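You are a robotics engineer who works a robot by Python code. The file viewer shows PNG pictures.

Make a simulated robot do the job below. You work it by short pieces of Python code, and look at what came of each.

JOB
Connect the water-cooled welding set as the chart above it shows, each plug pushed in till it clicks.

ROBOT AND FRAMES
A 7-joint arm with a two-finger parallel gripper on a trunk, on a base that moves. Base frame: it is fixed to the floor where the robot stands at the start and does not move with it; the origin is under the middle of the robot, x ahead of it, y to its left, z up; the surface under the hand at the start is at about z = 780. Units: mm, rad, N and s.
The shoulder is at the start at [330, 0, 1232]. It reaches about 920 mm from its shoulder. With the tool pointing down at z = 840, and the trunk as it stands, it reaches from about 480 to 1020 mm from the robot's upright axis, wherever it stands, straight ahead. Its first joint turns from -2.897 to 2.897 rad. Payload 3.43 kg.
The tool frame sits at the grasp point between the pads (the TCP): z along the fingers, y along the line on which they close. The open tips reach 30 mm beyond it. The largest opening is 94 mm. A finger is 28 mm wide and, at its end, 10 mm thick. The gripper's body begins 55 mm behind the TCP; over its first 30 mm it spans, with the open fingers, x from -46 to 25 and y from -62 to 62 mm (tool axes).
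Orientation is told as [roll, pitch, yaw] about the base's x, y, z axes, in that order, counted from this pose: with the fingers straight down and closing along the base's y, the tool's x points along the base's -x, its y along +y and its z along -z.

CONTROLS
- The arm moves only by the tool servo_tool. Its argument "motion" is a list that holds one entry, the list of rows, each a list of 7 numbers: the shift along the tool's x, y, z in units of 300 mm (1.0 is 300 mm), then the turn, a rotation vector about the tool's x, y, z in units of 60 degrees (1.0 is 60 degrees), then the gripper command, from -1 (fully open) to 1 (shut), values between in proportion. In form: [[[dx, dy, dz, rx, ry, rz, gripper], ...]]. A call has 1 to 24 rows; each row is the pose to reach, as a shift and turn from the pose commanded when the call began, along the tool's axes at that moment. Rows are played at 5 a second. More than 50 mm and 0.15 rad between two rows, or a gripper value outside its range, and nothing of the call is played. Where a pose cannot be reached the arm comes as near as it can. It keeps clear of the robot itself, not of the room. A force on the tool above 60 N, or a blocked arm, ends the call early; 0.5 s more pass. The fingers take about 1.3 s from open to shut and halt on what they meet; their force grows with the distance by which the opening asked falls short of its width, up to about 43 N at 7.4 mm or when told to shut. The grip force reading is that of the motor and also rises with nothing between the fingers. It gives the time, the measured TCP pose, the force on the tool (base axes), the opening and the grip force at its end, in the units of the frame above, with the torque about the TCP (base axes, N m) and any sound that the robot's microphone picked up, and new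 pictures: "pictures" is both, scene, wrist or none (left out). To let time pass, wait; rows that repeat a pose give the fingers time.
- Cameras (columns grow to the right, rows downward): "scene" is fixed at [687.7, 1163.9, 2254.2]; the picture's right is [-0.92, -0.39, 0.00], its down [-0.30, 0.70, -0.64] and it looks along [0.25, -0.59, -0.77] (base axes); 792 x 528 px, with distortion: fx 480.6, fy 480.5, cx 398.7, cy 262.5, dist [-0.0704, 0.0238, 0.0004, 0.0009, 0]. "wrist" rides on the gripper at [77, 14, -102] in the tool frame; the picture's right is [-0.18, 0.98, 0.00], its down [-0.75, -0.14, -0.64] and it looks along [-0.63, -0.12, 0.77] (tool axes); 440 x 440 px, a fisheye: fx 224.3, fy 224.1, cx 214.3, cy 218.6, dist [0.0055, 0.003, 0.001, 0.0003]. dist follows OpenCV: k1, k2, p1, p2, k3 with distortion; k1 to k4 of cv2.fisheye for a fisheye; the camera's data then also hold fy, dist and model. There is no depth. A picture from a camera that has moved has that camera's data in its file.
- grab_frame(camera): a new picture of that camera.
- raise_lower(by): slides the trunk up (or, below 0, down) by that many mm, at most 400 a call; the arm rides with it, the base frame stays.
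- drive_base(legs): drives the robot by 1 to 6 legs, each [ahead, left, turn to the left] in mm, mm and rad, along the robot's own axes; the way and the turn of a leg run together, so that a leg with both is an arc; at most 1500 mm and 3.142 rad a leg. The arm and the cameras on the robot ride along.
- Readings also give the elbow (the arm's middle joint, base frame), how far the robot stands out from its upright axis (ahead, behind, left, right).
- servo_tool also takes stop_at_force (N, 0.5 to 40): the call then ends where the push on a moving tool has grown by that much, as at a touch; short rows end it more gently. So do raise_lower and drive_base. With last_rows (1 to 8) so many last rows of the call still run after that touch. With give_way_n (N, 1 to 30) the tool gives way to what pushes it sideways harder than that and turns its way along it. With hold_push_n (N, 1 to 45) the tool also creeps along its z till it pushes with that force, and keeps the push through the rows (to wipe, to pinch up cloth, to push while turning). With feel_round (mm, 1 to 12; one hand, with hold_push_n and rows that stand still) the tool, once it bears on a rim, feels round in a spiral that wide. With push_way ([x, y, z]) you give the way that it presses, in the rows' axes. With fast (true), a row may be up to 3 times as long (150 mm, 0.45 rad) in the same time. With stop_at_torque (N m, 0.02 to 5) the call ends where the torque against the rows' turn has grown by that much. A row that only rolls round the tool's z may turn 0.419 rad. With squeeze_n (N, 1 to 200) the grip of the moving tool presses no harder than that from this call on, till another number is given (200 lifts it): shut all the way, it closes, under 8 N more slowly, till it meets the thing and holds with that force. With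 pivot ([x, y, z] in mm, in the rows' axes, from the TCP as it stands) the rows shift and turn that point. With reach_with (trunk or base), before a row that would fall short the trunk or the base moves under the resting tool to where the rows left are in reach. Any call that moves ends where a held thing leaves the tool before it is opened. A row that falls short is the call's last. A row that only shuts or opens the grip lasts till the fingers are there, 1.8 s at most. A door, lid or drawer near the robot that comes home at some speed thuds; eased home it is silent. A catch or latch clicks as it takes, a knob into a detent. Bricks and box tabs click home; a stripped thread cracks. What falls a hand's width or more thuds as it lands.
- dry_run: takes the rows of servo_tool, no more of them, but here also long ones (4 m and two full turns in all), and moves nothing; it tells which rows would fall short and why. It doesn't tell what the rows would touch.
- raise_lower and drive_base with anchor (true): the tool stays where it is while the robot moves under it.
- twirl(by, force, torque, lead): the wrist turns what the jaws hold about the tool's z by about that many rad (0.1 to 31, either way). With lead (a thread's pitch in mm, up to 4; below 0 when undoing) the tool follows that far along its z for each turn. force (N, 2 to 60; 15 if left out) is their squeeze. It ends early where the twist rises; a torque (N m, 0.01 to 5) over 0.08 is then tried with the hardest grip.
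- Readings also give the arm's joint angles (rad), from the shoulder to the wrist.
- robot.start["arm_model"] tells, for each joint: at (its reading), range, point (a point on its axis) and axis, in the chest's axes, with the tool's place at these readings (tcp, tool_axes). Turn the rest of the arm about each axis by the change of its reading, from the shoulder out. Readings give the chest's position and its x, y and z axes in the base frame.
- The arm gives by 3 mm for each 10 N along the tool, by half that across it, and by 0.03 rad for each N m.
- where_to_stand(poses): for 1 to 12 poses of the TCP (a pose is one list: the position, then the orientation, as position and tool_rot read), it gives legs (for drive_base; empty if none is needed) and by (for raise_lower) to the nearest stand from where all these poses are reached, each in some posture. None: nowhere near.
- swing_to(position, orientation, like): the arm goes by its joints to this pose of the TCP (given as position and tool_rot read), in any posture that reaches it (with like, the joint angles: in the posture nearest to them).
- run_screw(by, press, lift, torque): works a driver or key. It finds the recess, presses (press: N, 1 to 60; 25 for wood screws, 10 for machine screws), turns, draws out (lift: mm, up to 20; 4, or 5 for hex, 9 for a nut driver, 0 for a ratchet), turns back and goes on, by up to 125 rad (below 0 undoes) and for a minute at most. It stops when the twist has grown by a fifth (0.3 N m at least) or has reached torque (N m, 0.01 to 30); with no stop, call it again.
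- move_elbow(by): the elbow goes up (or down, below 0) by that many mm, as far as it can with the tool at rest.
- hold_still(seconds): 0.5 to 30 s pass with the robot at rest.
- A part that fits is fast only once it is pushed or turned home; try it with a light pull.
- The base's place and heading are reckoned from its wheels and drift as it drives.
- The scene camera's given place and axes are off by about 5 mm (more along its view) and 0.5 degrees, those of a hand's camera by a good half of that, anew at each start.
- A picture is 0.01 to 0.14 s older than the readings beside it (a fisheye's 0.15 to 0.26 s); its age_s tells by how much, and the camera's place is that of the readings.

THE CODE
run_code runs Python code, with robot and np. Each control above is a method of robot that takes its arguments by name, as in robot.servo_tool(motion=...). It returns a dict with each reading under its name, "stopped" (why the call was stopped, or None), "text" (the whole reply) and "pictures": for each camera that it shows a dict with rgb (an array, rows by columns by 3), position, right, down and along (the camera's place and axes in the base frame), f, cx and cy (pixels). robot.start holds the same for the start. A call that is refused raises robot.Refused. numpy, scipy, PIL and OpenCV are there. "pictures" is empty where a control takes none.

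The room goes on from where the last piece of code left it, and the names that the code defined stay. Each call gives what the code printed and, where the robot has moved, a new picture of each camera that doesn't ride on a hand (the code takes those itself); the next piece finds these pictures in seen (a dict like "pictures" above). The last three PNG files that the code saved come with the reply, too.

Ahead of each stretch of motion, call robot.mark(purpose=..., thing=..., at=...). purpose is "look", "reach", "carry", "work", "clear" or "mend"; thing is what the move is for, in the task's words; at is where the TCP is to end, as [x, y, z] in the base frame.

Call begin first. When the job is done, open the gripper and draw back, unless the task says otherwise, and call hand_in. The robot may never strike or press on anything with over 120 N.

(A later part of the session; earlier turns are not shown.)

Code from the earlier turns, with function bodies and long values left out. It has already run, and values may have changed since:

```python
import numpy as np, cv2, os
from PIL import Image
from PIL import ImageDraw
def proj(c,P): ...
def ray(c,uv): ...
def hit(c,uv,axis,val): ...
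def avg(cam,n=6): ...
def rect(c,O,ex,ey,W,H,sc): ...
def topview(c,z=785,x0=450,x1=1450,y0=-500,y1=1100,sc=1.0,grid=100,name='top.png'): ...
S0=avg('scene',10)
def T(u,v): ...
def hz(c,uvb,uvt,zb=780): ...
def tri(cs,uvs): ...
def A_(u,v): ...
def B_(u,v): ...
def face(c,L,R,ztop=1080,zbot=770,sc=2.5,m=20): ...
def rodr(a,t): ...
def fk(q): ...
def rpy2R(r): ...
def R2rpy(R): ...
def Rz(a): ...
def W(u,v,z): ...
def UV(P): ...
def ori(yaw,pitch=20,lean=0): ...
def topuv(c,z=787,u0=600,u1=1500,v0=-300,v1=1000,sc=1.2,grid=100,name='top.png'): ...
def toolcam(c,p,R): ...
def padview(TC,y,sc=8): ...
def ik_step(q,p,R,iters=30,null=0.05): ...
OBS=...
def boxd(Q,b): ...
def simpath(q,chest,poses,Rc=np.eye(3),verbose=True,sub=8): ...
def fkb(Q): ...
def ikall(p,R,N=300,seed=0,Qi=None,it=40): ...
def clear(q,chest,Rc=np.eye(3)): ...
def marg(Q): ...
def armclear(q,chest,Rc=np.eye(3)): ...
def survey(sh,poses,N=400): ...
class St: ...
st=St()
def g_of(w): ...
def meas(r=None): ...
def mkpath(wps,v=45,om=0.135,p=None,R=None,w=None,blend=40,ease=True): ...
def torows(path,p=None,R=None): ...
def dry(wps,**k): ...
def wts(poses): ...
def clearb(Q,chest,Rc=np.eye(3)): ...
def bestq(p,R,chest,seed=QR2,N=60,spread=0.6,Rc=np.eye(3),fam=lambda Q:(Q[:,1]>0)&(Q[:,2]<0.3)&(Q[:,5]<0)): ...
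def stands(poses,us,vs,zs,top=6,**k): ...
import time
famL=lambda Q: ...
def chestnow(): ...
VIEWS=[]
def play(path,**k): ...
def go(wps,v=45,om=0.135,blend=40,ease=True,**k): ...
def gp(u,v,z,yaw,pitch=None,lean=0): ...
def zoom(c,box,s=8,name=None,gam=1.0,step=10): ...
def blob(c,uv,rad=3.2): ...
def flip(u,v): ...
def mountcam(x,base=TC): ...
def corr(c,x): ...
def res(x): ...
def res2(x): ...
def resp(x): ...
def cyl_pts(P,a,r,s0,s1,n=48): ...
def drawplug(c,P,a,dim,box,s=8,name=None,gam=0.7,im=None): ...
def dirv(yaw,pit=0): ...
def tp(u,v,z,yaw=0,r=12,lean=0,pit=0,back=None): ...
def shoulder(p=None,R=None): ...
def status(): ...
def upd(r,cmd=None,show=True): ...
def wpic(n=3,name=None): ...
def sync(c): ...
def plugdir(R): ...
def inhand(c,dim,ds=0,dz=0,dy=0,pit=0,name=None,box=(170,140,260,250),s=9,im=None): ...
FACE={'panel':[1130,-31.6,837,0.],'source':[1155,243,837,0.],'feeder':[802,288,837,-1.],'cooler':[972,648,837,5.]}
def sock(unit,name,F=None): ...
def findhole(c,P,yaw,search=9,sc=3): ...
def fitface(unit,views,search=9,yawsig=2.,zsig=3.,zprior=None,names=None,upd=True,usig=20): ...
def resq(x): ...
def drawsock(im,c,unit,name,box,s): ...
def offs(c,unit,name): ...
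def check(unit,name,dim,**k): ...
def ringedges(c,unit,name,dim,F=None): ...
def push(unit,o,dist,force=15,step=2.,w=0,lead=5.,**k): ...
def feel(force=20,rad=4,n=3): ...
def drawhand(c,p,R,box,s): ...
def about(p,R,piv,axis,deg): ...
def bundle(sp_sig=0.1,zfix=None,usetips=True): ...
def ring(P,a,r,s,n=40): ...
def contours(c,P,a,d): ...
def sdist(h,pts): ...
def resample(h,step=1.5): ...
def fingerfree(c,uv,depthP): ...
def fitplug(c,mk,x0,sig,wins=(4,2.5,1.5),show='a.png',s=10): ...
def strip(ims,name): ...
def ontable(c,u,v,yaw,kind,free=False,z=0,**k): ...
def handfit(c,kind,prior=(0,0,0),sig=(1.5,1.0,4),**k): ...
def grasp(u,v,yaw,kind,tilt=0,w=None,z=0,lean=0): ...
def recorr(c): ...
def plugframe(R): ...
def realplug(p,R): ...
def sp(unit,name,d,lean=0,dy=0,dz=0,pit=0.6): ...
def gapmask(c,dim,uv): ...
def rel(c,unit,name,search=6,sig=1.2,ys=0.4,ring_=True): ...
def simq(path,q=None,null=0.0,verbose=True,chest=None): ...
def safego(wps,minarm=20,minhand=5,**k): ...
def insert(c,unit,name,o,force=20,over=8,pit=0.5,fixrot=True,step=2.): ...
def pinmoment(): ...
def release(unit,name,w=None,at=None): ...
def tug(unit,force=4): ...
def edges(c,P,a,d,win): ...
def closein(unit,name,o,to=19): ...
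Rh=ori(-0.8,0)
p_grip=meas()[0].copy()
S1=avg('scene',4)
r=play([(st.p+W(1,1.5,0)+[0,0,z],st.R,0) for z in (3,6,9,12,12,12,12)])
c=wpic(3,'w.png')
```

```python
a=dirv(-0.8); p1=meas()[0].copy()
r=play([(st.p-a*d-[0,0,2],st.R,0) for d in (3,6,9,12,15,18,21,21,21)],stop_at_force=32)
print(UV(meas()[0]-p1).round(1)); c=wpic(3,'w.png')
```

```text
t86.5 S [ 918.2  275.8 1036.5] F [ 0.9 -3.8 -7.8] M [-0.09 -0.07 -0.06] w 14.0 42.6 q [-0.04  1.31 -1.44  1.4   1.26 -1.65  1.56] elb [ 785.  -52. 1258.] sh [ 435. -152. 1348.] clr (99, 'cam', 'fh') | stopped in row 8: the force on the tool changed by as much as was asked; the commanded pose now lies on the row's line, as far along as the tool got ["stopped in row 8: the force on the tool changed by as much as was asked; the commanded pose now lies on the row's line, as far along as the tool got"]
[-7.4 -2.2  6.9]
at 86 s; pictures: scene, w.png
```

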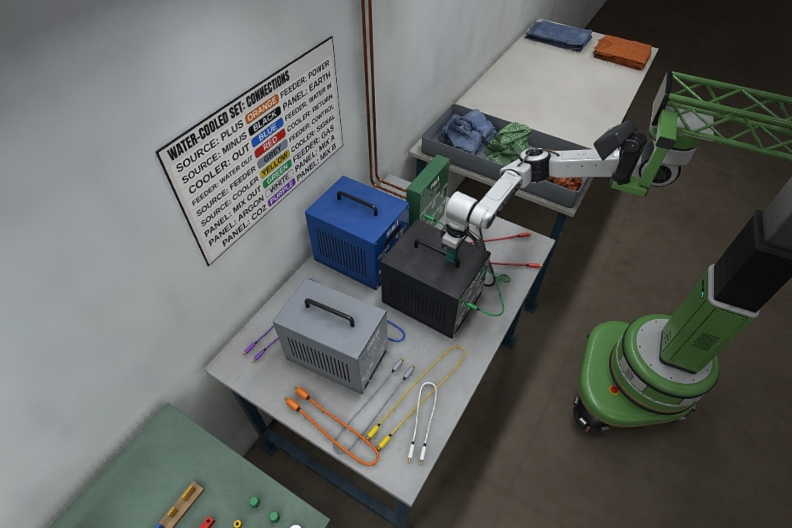

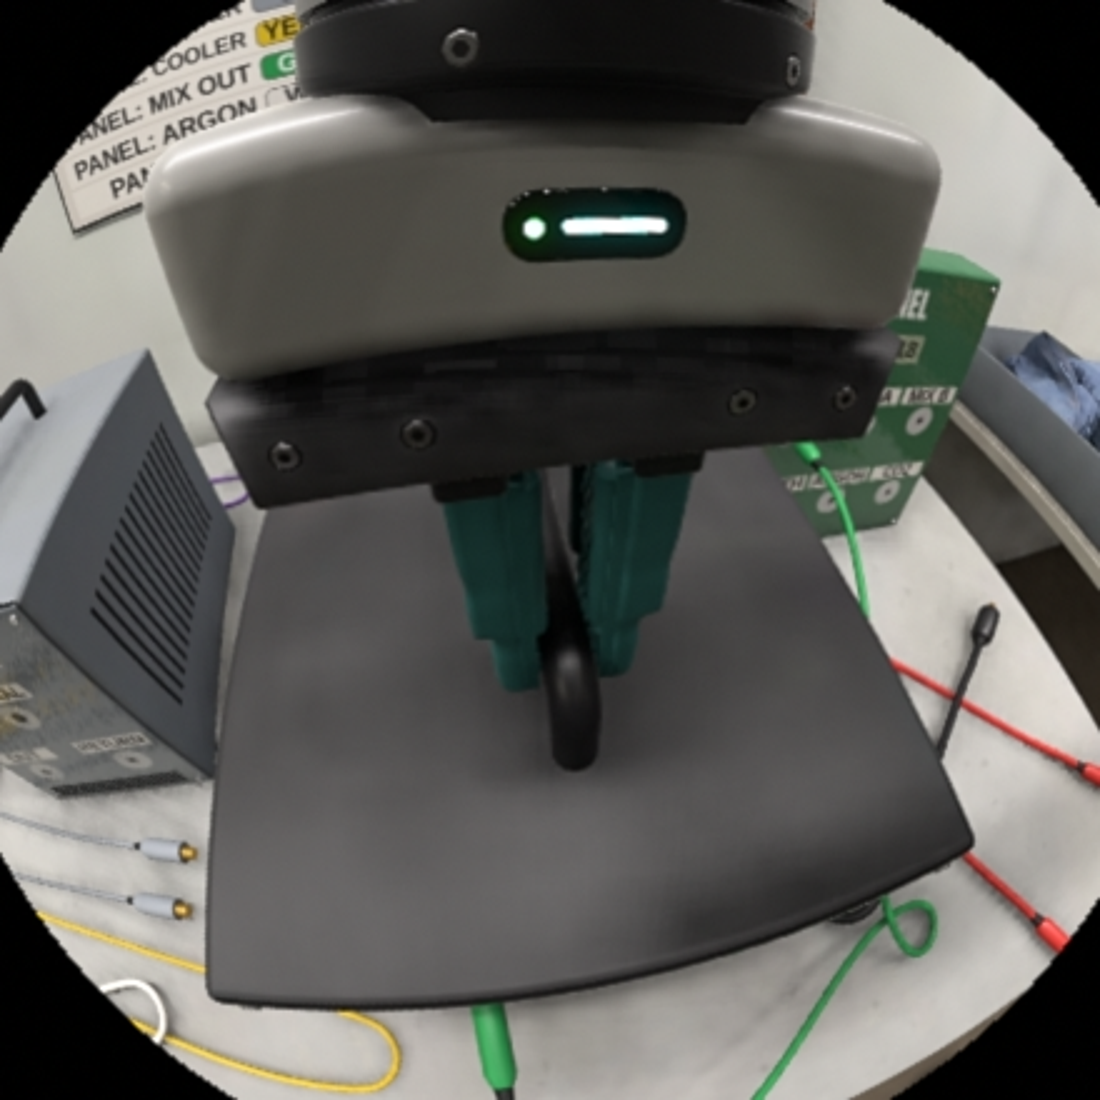

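```python
S2=avg('scene',10)
def shift(A,B,box):
    x0,y0,x1,y1=box; a=A['rgb'][y0:y1,x0:x1].mean(2).astype(np.float32); b=B['rgb'][y0:y1,x0:x1].mean(2).astype(np.float32)
    M=np.eye(2,3,dtype=np.float32); cv2.findTransformECC(a,b,M,cv2.MOTION_TRANSLATION,(3,100,1e-6),None,3); return M[:,2].round(3)
for n,b in dict(feederFL=(435,322,462,345),feederBL=(372,290,400,315),feedertop=(378,250,395,268),cooler=(345,380,375,400),source=(300,195,330,225)).items(): print(n,shift(S0,S1,b),shift(S0,S2,b))
zoom(S2,(370,210,510,350),10,'a.png',0.6,step=1000)
zoom(VIEWS[-8] if False else [v for v in VIEWS if abs(UV(v['tp'])[0]-726)<6 and UV(v['tp'])[2]<815][-1],(0,20,170,220),7,'b.png',0.5,step=1000)
```

```text
feederFL [ 0.045 -0.001] [0.04  0.004]
feederBL [0.01  0.018] [0.019 0.029]
feedertop [ 0.027 -0.018] [ 0.017 -0.038]
cooler [-0.168  0.041] [-0.137  0.059]
source [-0.018 -0.001] [-0.034 -0.002]
Traceback (most recent call last):
  File "code54", line 8, in <module>
    zoom(VIEWS[-8] if False else [v for v in VIEWS if abs(UV(v['tp'])[0]-726)<6 and UV(v['tp'])[2]<815][-1],(0,20,170,220),7,'b.png',0.5,step=1000)
                                 ~~~~~~~~~~~~~~~~~~~~~~~~~~~~~~~~~~~~~~~~~~~~~~~~~~~~~~~~~~~~~~~~~~~~~~^^^^
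IndexError: list index out of range
at 86 s; pictures: a.png
```

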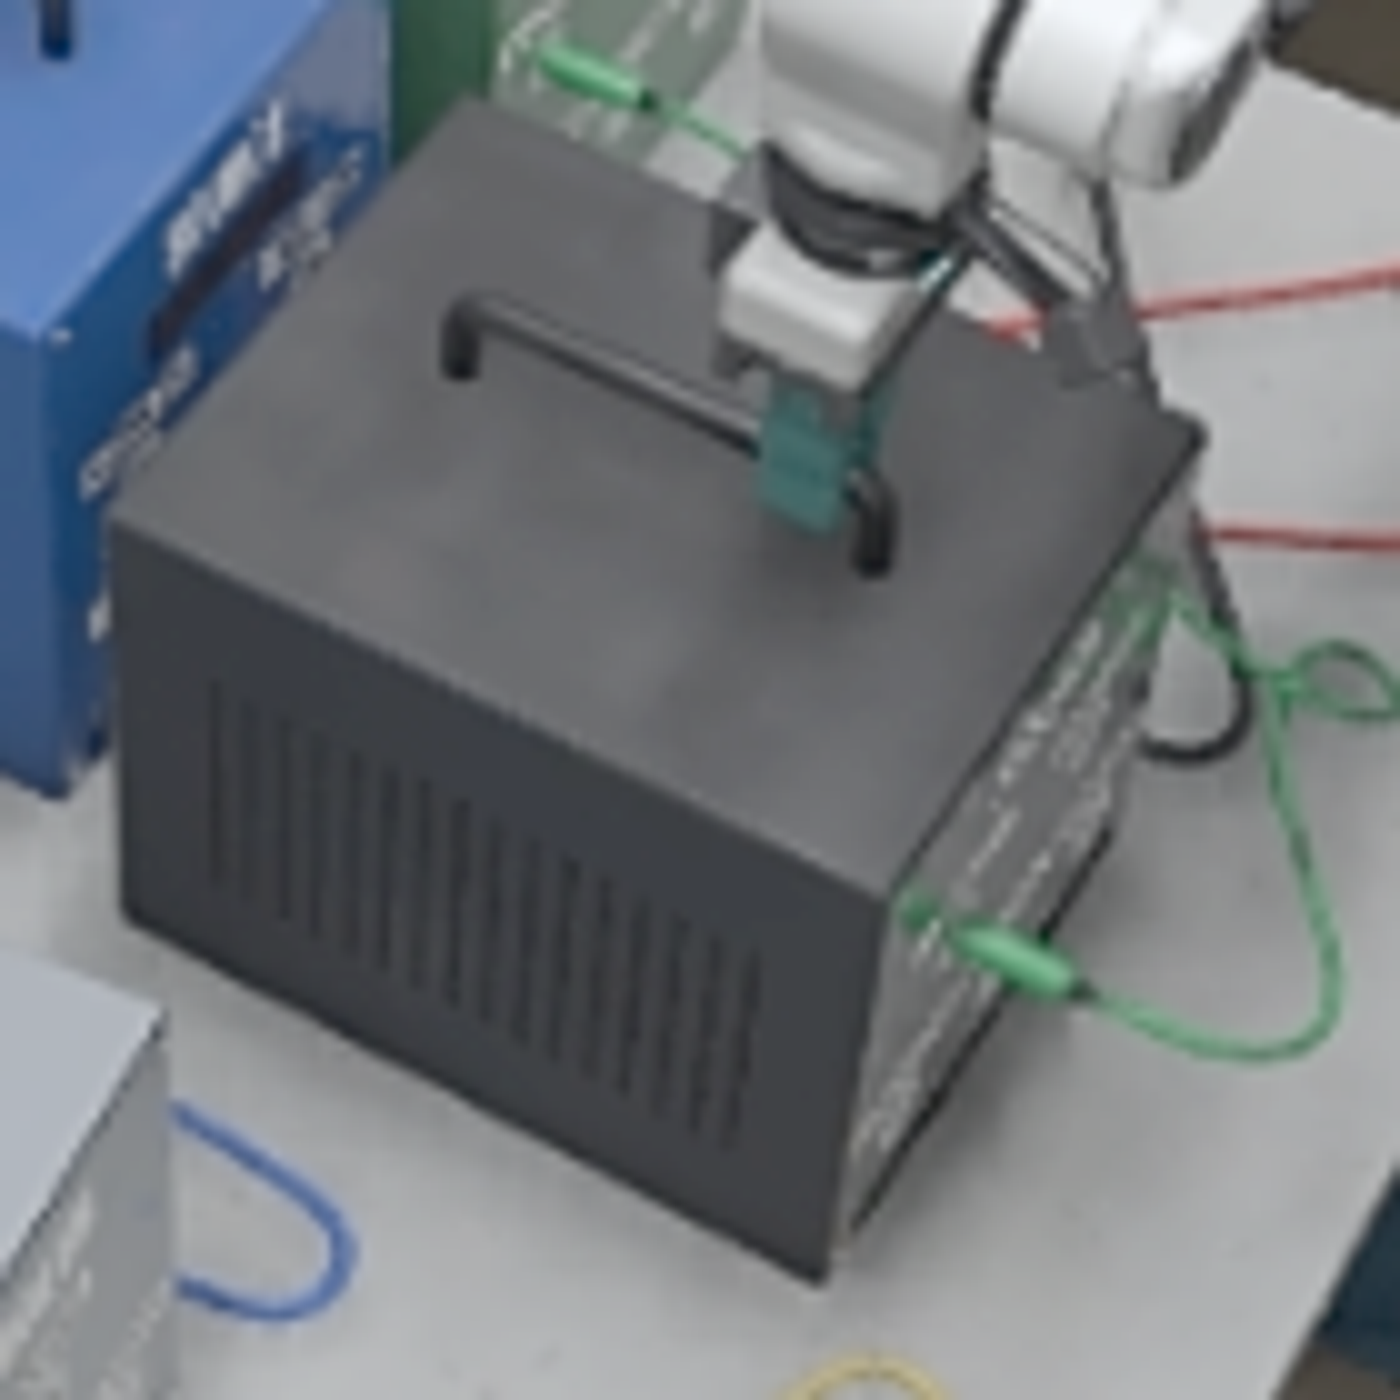

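```python
b=dirv(89.2); p1=meas()[0].copy(); base=st.p.copy()-[0,0,3]; Rb=st.R
r=play([(base+b*d,Rb,0) for d in (3,6,9,12,12,12,12)]); f1=float(np.dot(r['mean force'],b)); print(f1,UV(meas()[0]-p1).round(1))
def moved(n=6):
    S=avg('scene',n); print({k:shift(S0,S,bx).round(2).tolist() for k,bx in dict(FL=(435,322,462,345),BL=(372,290,400,315),top=(378,250,395,268)).items()}); return S
moved()
```

```text
t88.1 S [ 917.6  275.7 1037. ] F [-11.4 -36.8  -1.1] M [-0.56  0.1   0.16] w 14.0 43.3 q [-0.07  1.32 -1.44  1.36  1.26 -1.67  1.55] elb [ 782.  -44. 1261.] sh [ 436. -153. 1348.] clr (98, 'cam', 'fh') |  ['mean force: [-15.73, -34.05, -1.68]']
-36.094923070066834 [-0.4  0.7  0.5]
{'FL': [0.03999999910593033, 0.009999999776482582], 'BL': [0.009999999776482582, 0.029999999329447746], 'top': [-0.009999999776482582, -0.009999999776482582]}
at 88 s; pictures: scene
```

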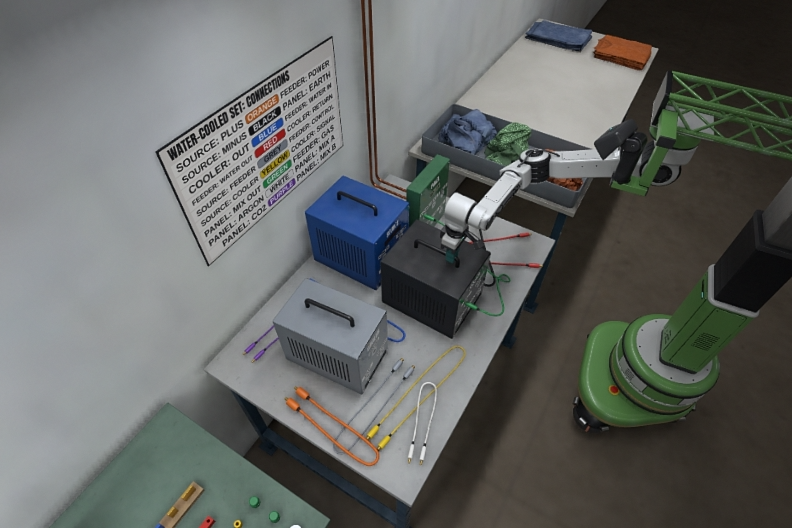

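```python
r=play([(base+b*d-a*2,Rb,0) for d in (14,16,17,17,17,17)]); print(r.get('mean force'),UV(meas()[0]-p1).round(1))
S3=moved(8)
r=play([(base+b*d,Rb,0) for d in (10,4,0,0)])
```

```text
t89.0 S [ 917.6  275.2 1036.8] F [ -9.1 -24.2  -4.7] M [-0.37  0.15  0.06] w 14.0 43.1 q [-0.08  1.32 -1.43  1.34  1.26 -1.69  1.54] elb [ 780.  -36. 1262.] sh [ 436. -152. 1348.] clr (97, 'cam', 'fh') | stopped in row 3: the force on the tool passed its limit at 62 N (the readings are from after the stop); the commanded pose is now the measured one ['stops so far: 1, the hardest at 62 N', 'stopped in row 3: the force on the tool passed its limit at 62 N (the readings are from after the stop); the commanded pose is now the measured one']
None [-0.1  1.1  0.5]
{'FL': [0.05000000074505806, 0.019999999552965164], 'BL': [0.0, 0.009999999776482582], 'top': [-0.019999999552965164, 0.0]}
t89.9 S [ 917.8  275.9 1037.1] F [-11.3 -21.    2.9] M [-0.56  0.31  0.06] w 14.0 43.2 q [-0.06  1.3  -1.42  1.37  1.25 -1.67  1.55] elb [ 783.  -45. 1258.] sh [ 437. -152. 1349.] clr (98, 'cam', 'fh') |  ['stops so far: 1, the hardest at 62 N']
at 90 s; hardest force stop 62 N; pictures: scene
```

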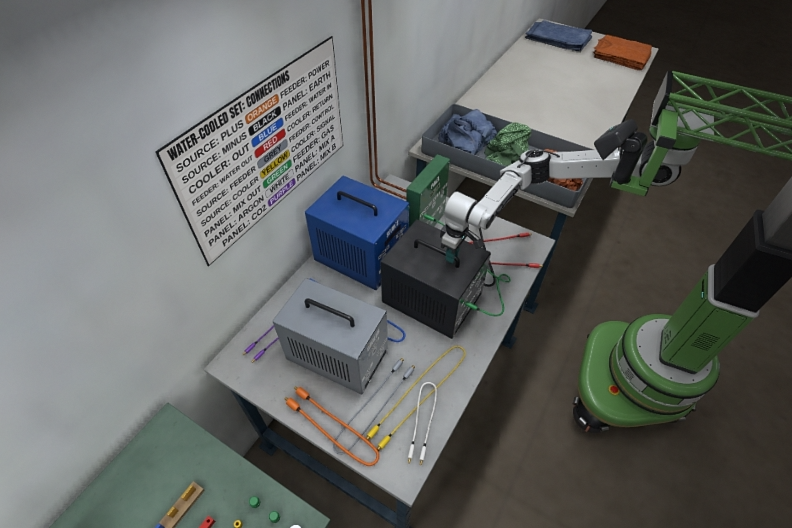

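```python
def avgf(cam,n): return np.mean([robot.grab_frame(camera=cam)['pictures'][cam]['rgb'].astype(np.float32) for i in range(n)],0)
t=time.time(); LA=avgf('scene',40); LA2=avgf('scene',40); print(time.time()-t)
Fv=np.array(st.r['contact_force']); p=st.p+Fv*0.27
r=play([(p,st.R,0)]*4)
UA=avgf('scene',40); UA2=avgf('scene',40)
def edge_shift(A,B,P0,P1,n=60):
    "mean shift of an edge along its normal, in px"
    a=proj(S0,P0); b=proj(S0,P1); t=(b-a)/np.linalg.norm(b-a); nn=np.array([-t[1],t[0]]); m=np.zeros(A.shape[:2],np.uint8)
    cv2.line(m,tuple(a.round().astype(int)),tuple(b.round().astype(int)),1,5); gy,gx=np.gradient((A+B)/2,axis=(0,1)); g=gx*nn[0]+gy*nn[1]; k=m>0
    return float(-((B-A)[k]*g[k]).sum()/(g[k]**2).sum())
ED={'feeder top right':([840,45,1019],[1100,-2,1019]),'feeder top back':([1122,10,1019],[1152,215,1019]),'feeder top left':([875,278,1019],[1140,232,1019]),'feeder foot left':([875,274,780],[1140,230,780]),'cooler top right':([1075,398,1010],[1340,385,1010]),'source top back':([1466,-80,1043],[1492,130,1043])}
for k,(a0,a1) in ED.items(): print(k,'loaded twice',round(edge_shift(LA,LA2,a0,a1),4),'unloaded twice',round(edge_shift(UA,UA2,a0,a1),4),'load effect',round(edge_shift((UA+UA2)/2,(LA+LA2)/2,a0,a1),4))
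d=((LA+LA2)-(UA+UA2)).mean(2)/2; Image.fromarray(np.clip(128+d[200:350,360:520]*25,0,255).astype(np.uint8)).resize((1280,1200),Image.NEAREST).save('a.png')
```

```text
56.27224564552307
t90.8 S [ 918.8  277.5 1036.4] F [ 2.2 -2.7  0.2] M [-0.21  0.15  0.  ] w 14.0 43.4 q [-0.04  1.29 -1.41  1.4   1.23 -1.66  1.56] elb [ 780.  -52. 1254.] sh [ 436. -152. 1348.] clr (98, 'cam', 'fh') |  ['mean force: [-0.28, -4.02, -0.09]', 'stops so far: 1, the hardest at 62 N']
feeder top right loaded twice 0.0004 unloaded twice 0.0001 load effect -0.5128
feeder top back loaded twice -0.0009 unloaded twice 0.0 load effect -0.0218
feeder top left loaded twice -0.0004 unloaded twice 0.0006 load effect -0.0051
feeder foot left loaded twice -0.0003 unloaded twice 0.0 load effect -0.0043
cooler top right loaded twice 0.0011 unloaded twice 0.0016 load effect 0.0172
source top back loaded twice -0.0008 unloaded twice 0.0011 load effect -0.0235
at 91 s; pictures: scene, a.png
```

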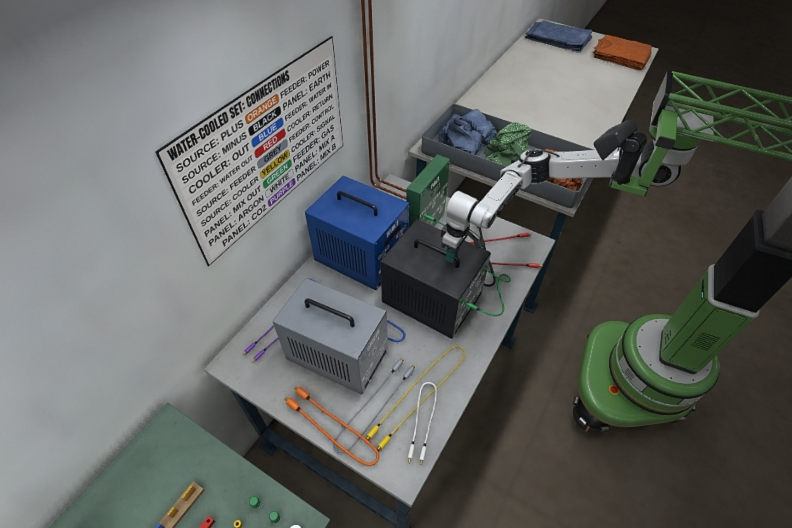

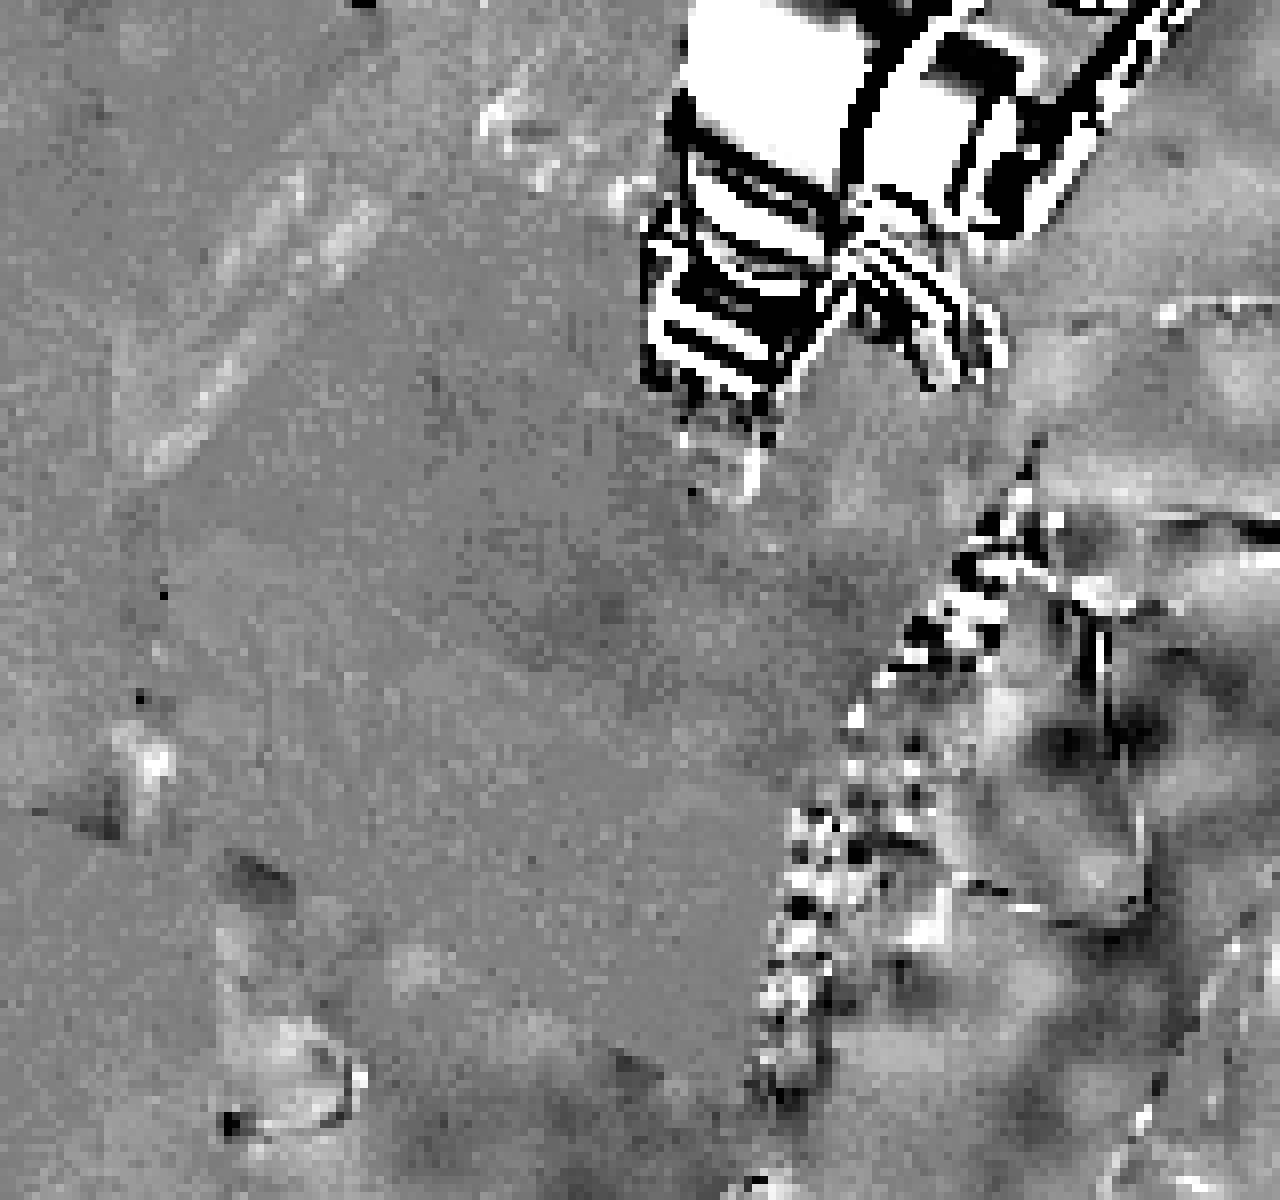

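```python
from scipy import ndimage as ndi
def dots(A,B,name):
    d=(A-B).mean(2); h=d-ndi.median_filter(d,5); base=(255*(B/255)**0.6).astype(np.uint8)
    x0,y0,x1,y1=260,160,520,400; im=Image.fromarray(base[y0:y1,x0:x1]).resize(((x1-x0)*6,(y1-y0)*6),Image.BICUBIC); dr=ImageDraw.Draw(im)
    for y,x in zip(*np.where(abs(h)>1.6)):
        if x0<=x<x1 and y0<=y<y1: dr.rectangle([(x-x0)*6+1,(y-y0)*6+1,(x-x0)*6+4,(y-y0)*6+4],fill=(255,0,0) if h[y,x]>0 else (0,255,255))
    im.save(name)
dots((LA+LA2)/2,(UA+UA2)/2,'a.png')
d=(S0['rgb'].astype(np.float32)-(UA+UA2)/2).mean(2); h=d-ndi.gaussian_filter(d,2)
Image.fromarray(np.clip(128+h[160:400,260:520]*20,0,255).astype(np.uint8)).resize((1560,1440),Image.NEAREST).save('b.png')
```

```text
at 91 s; pictures: a.png, b.png
```

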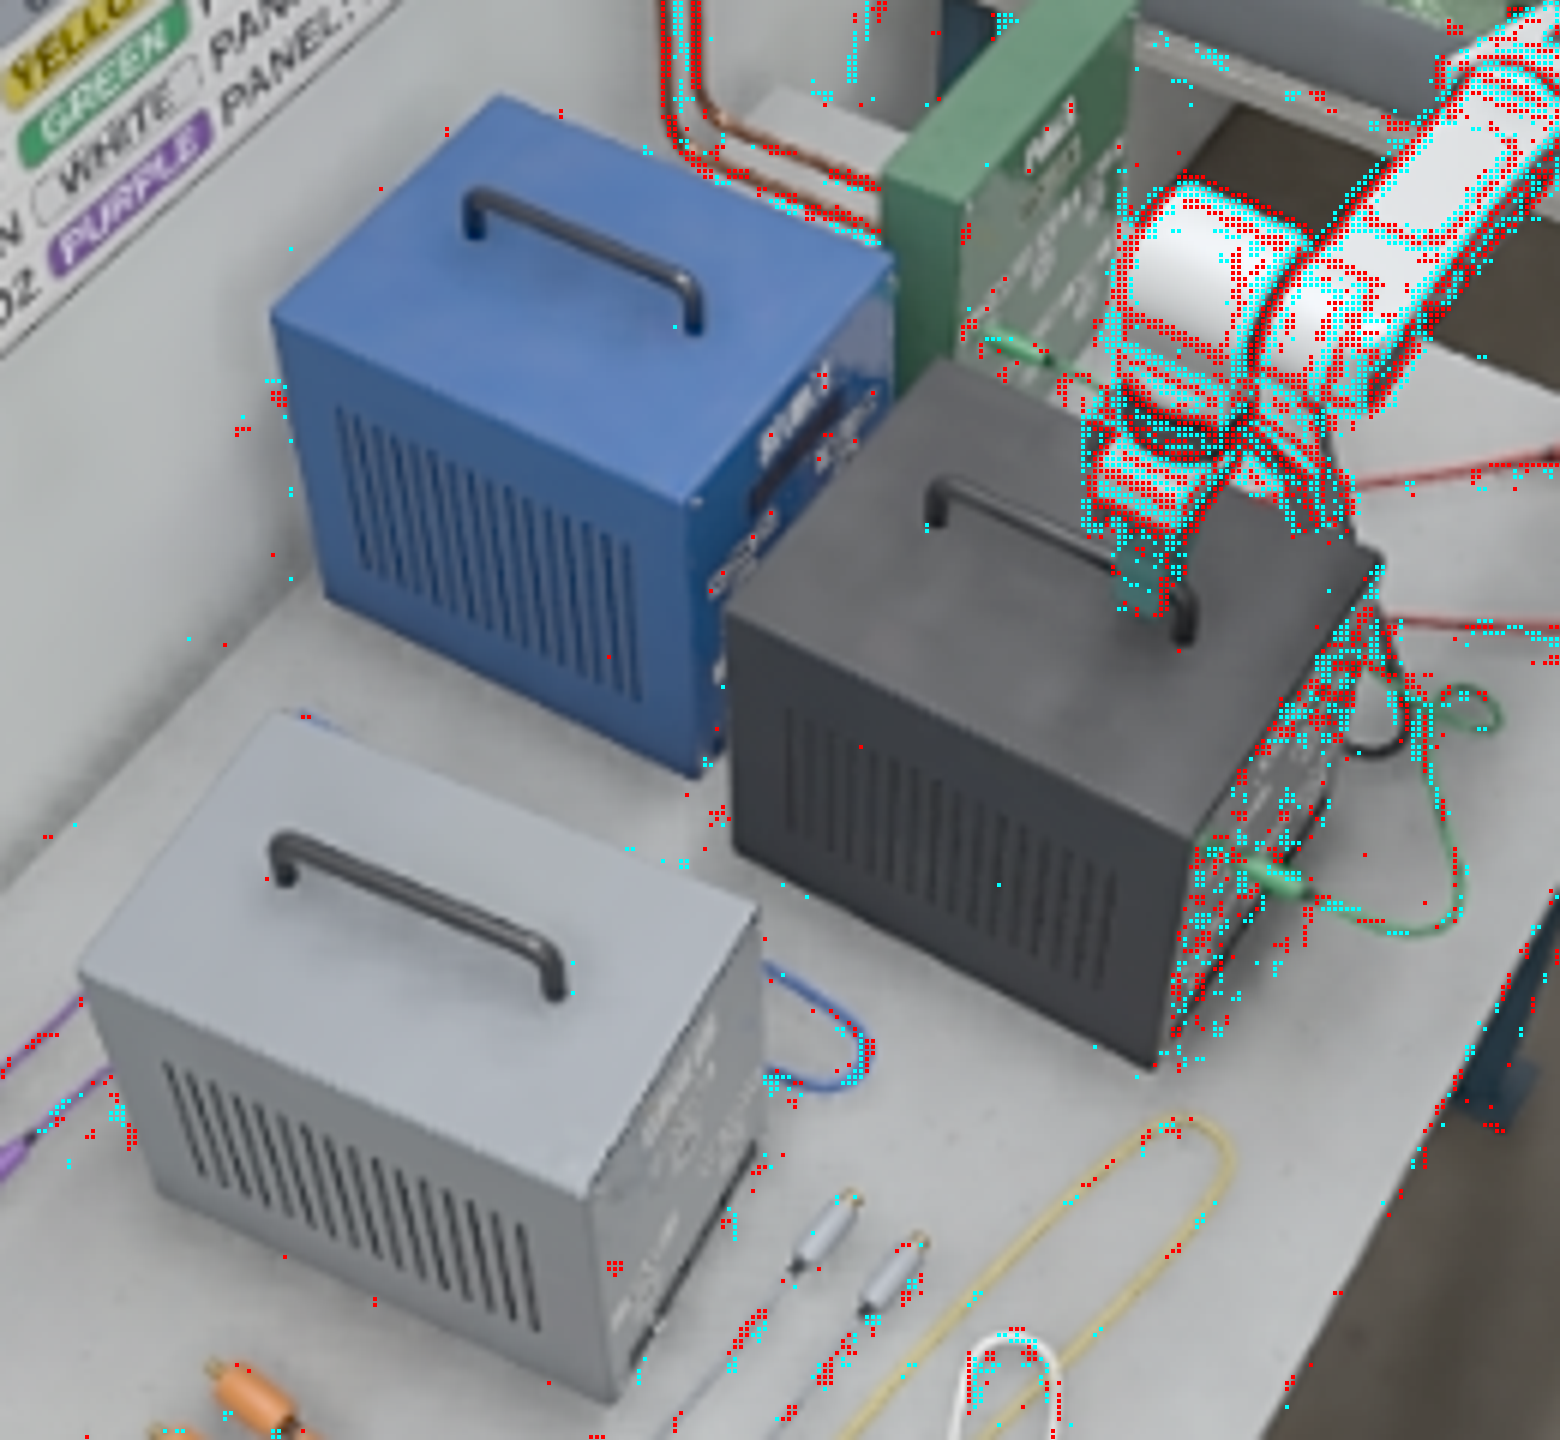

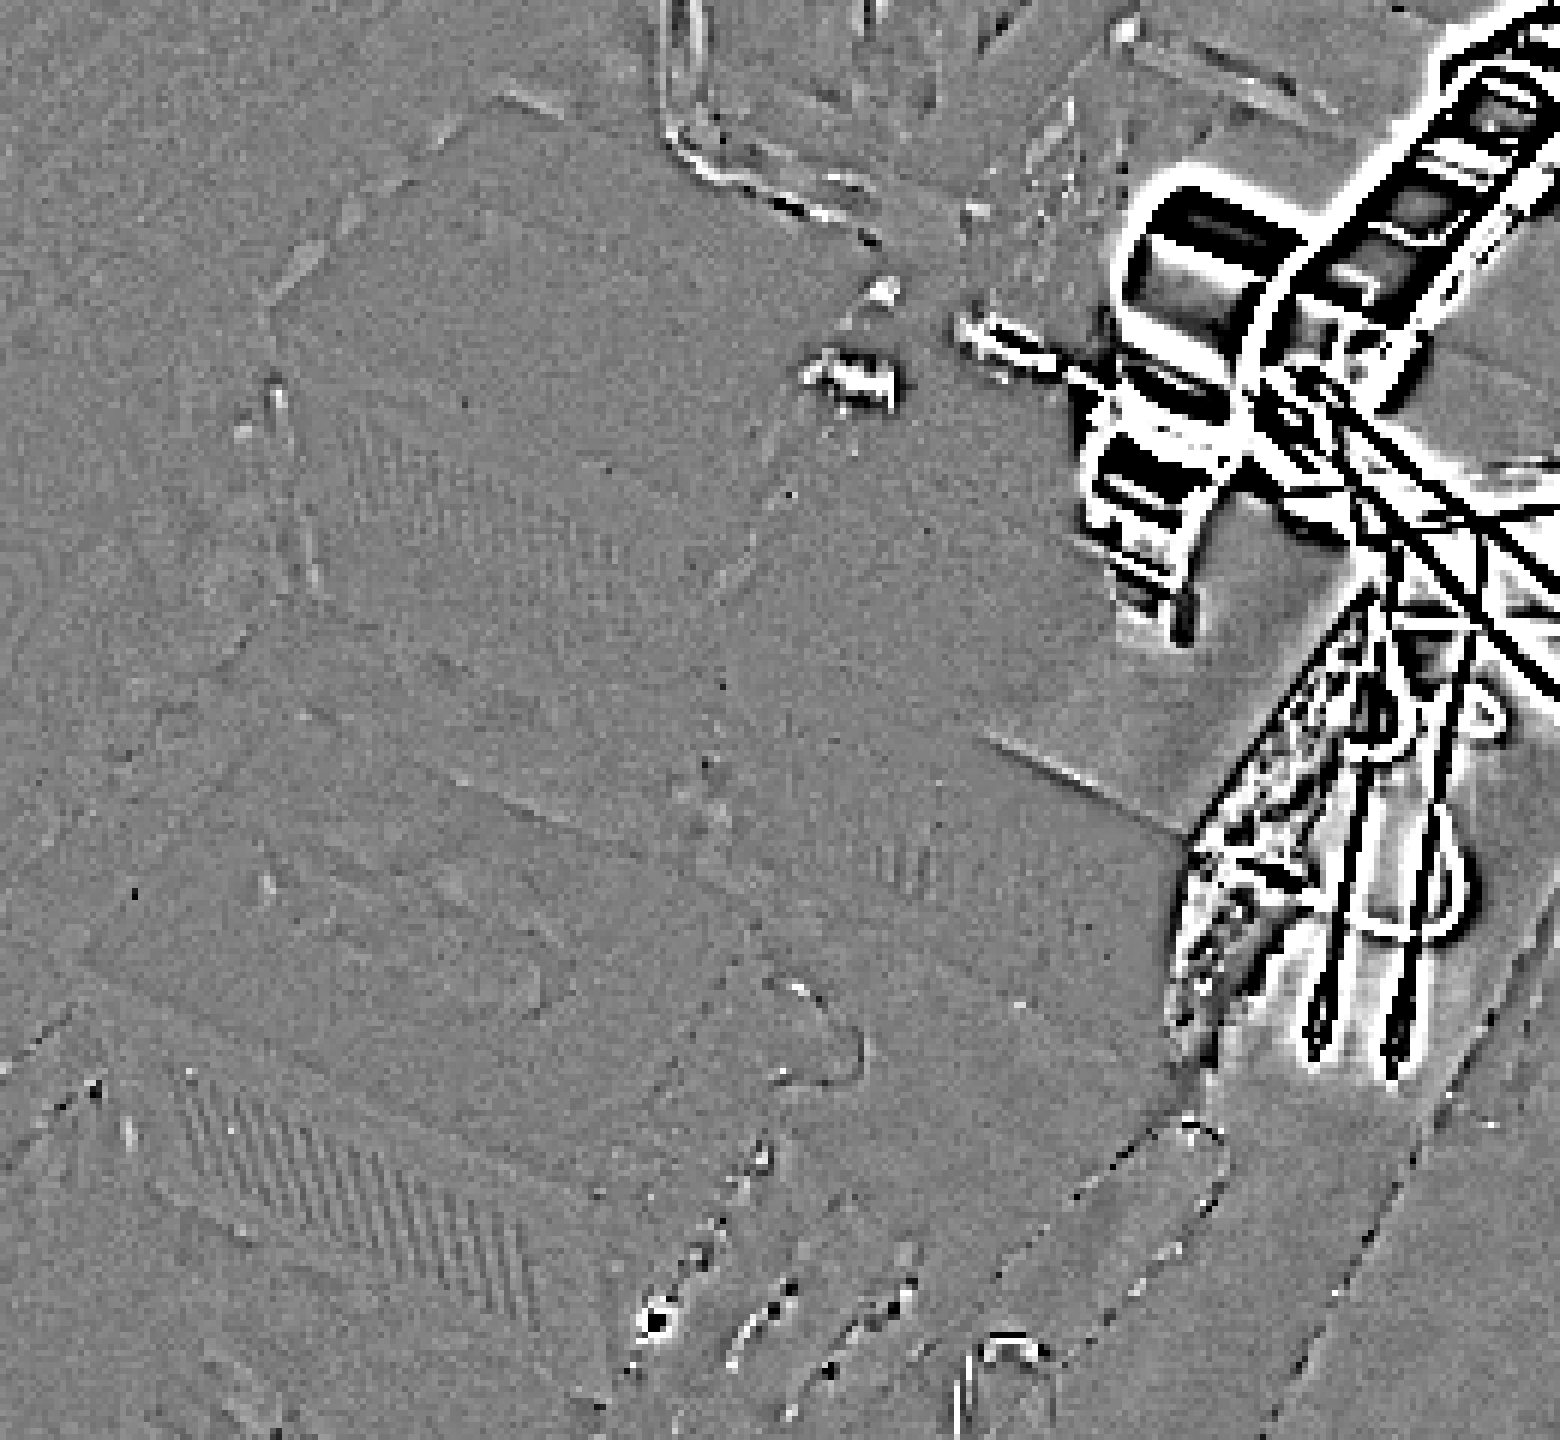

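```python
cv_=recorr(VIEWS[7]); 
im=topuv(cv_,z=780,u0=1060,u1=1200,v0=60,v1=260,sc=6,grid=10,name='a.png')
cv2_=recorr(VIEWS[6]); im=topuv(cv2_,z=780,u0=1060,u1=1200,v0=60,v1=260,sc=6,grid=10,name='b.png')
print(sock('source','MINUS').round(1),sock('source','FEEDER').round(1))
```

```text
[1152.7  181.6  840. ] [1152.7  181.6  920. ]
at 91 s; pictures: a.png, b.png
```

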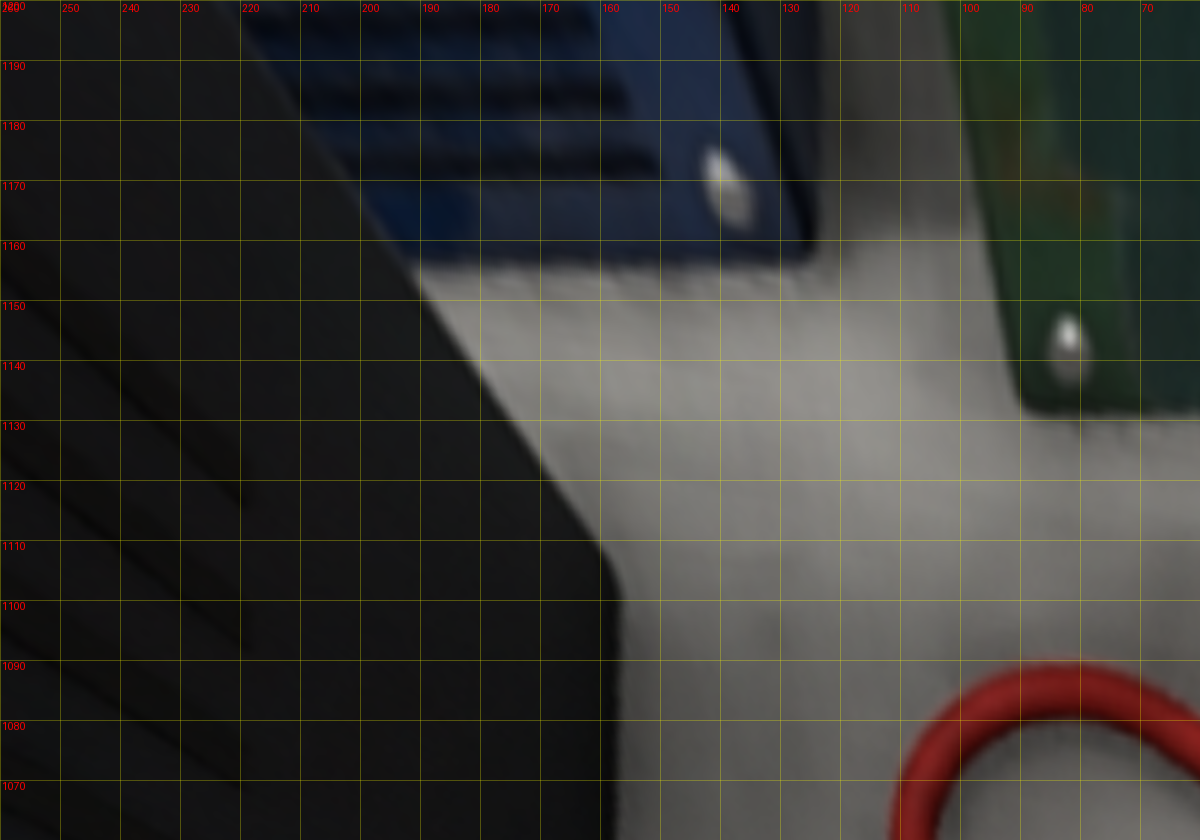

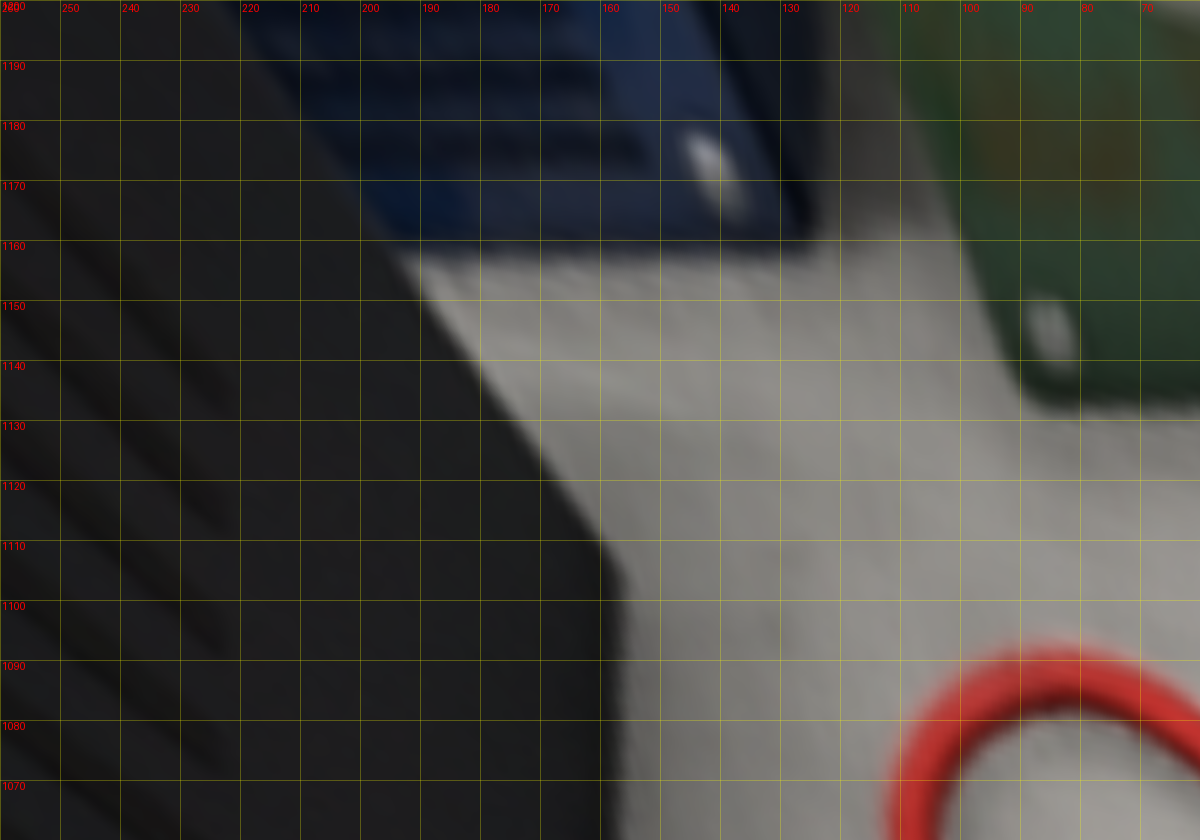

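```python
robot.mark(purpose='clear',thing="the feeder's handle",at=[float(x) for x in W(880,270,1120)])
play([(st.p,st.R,34)]); st.p,st.R=meas(); st.rad=8.5; st.hx=np.zeros(5)
wps=[(st.p+[0,0,45],st.R,34),(W(820,120,1130),ori(50,8),32),(*tp(700,-30,960,150,8.5),30),(*tp(682,-70,850,208,8.5),30)]
path=mkpath(wps); simq(path)
play(path[:2])
robot.mark(purpose='reach',thing='plug of the red lead',at=[float(x) for x in tp(674,-77,788,210,8.5)[0]])
assert st.sim[0]>20 and st.sim[3]<3
play(path[2:])
c=wpic(3,'w.png'); topuv(c,z=788.5,u0=630,u1=770,v0=-130,v1=10,sc=7,grid=10)
```

```text
t92.0 S [ 917.3  277.4 1032.5] F [ 0.1  0.6 -0.8] M [0.01 0.02 0.05] w 33.7 0.1 q [-0.04  1.29 -1.42  1.41  1.23 -1.65  1.56] elb [ 781.  -53. 1253.] sh [ 436. -153. 1348.] clr (95, 'cam', 'fh') |  ['mean force: [0.67, -0.76, 0.66]', 'stops so far: 1, the hardest at 62 N']
30 rows; end q [ 0.79  1.21 -2.18  2.14  1.27 -1.46 -2.01] elb [ 724. -334. 1196.] arm (139, 'feeder', 'wristax', 29) hand (78, 'fh', 'body', 0) margin (0.19, 'j4', 14) err 0.0
t92.8 S [ 911.1  265.8 1078.5] F [-0.2 -0.   0. ] M [ 0.04 -0.01 -0.03] w 33.7 0.2 q [ 0.01  1.34 -1.39  1.52  1.28 -1.71  1.55] elb [ 790.  -70. 1268.] sh [ 436. -152. 1348.] clr (137, 'cam', 'fh') |  ['stops so far: 1, the hardest at 62 N']
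t96.5 S [ 752.1   52.2 1019.2] F [0.5 1.  0.4] M [-0.01  0.01  0.02] w 30.8 0.1 q [ 0.89  1.19 -1.72  2.39  1.33 -1.48 -0.22] elb [ 709. -357. 1207.] sh [ 436. -153. 1348.] clr (236, 'cam', 'feeder') |  ['stops so far: 1, the hardest at 62 N']
t99.7 S [679.8 -68.  850.5] F [ 0.6 -0.1 -0.2] M [ 0.01 -0.03  0.02] w 30.8 0.2 q [ 0.78  1.22 -2.19  2.14  1.28 -1.44 -2.  ] elb [ 726. -333. 1200.] sh [ 437. -152. 1348.] clr (137, 'wristax', 'feeder') |  ['stops so far: 1, the hardest at 62 N']
at 100 s; pictures: scene, w.png, top.png
```

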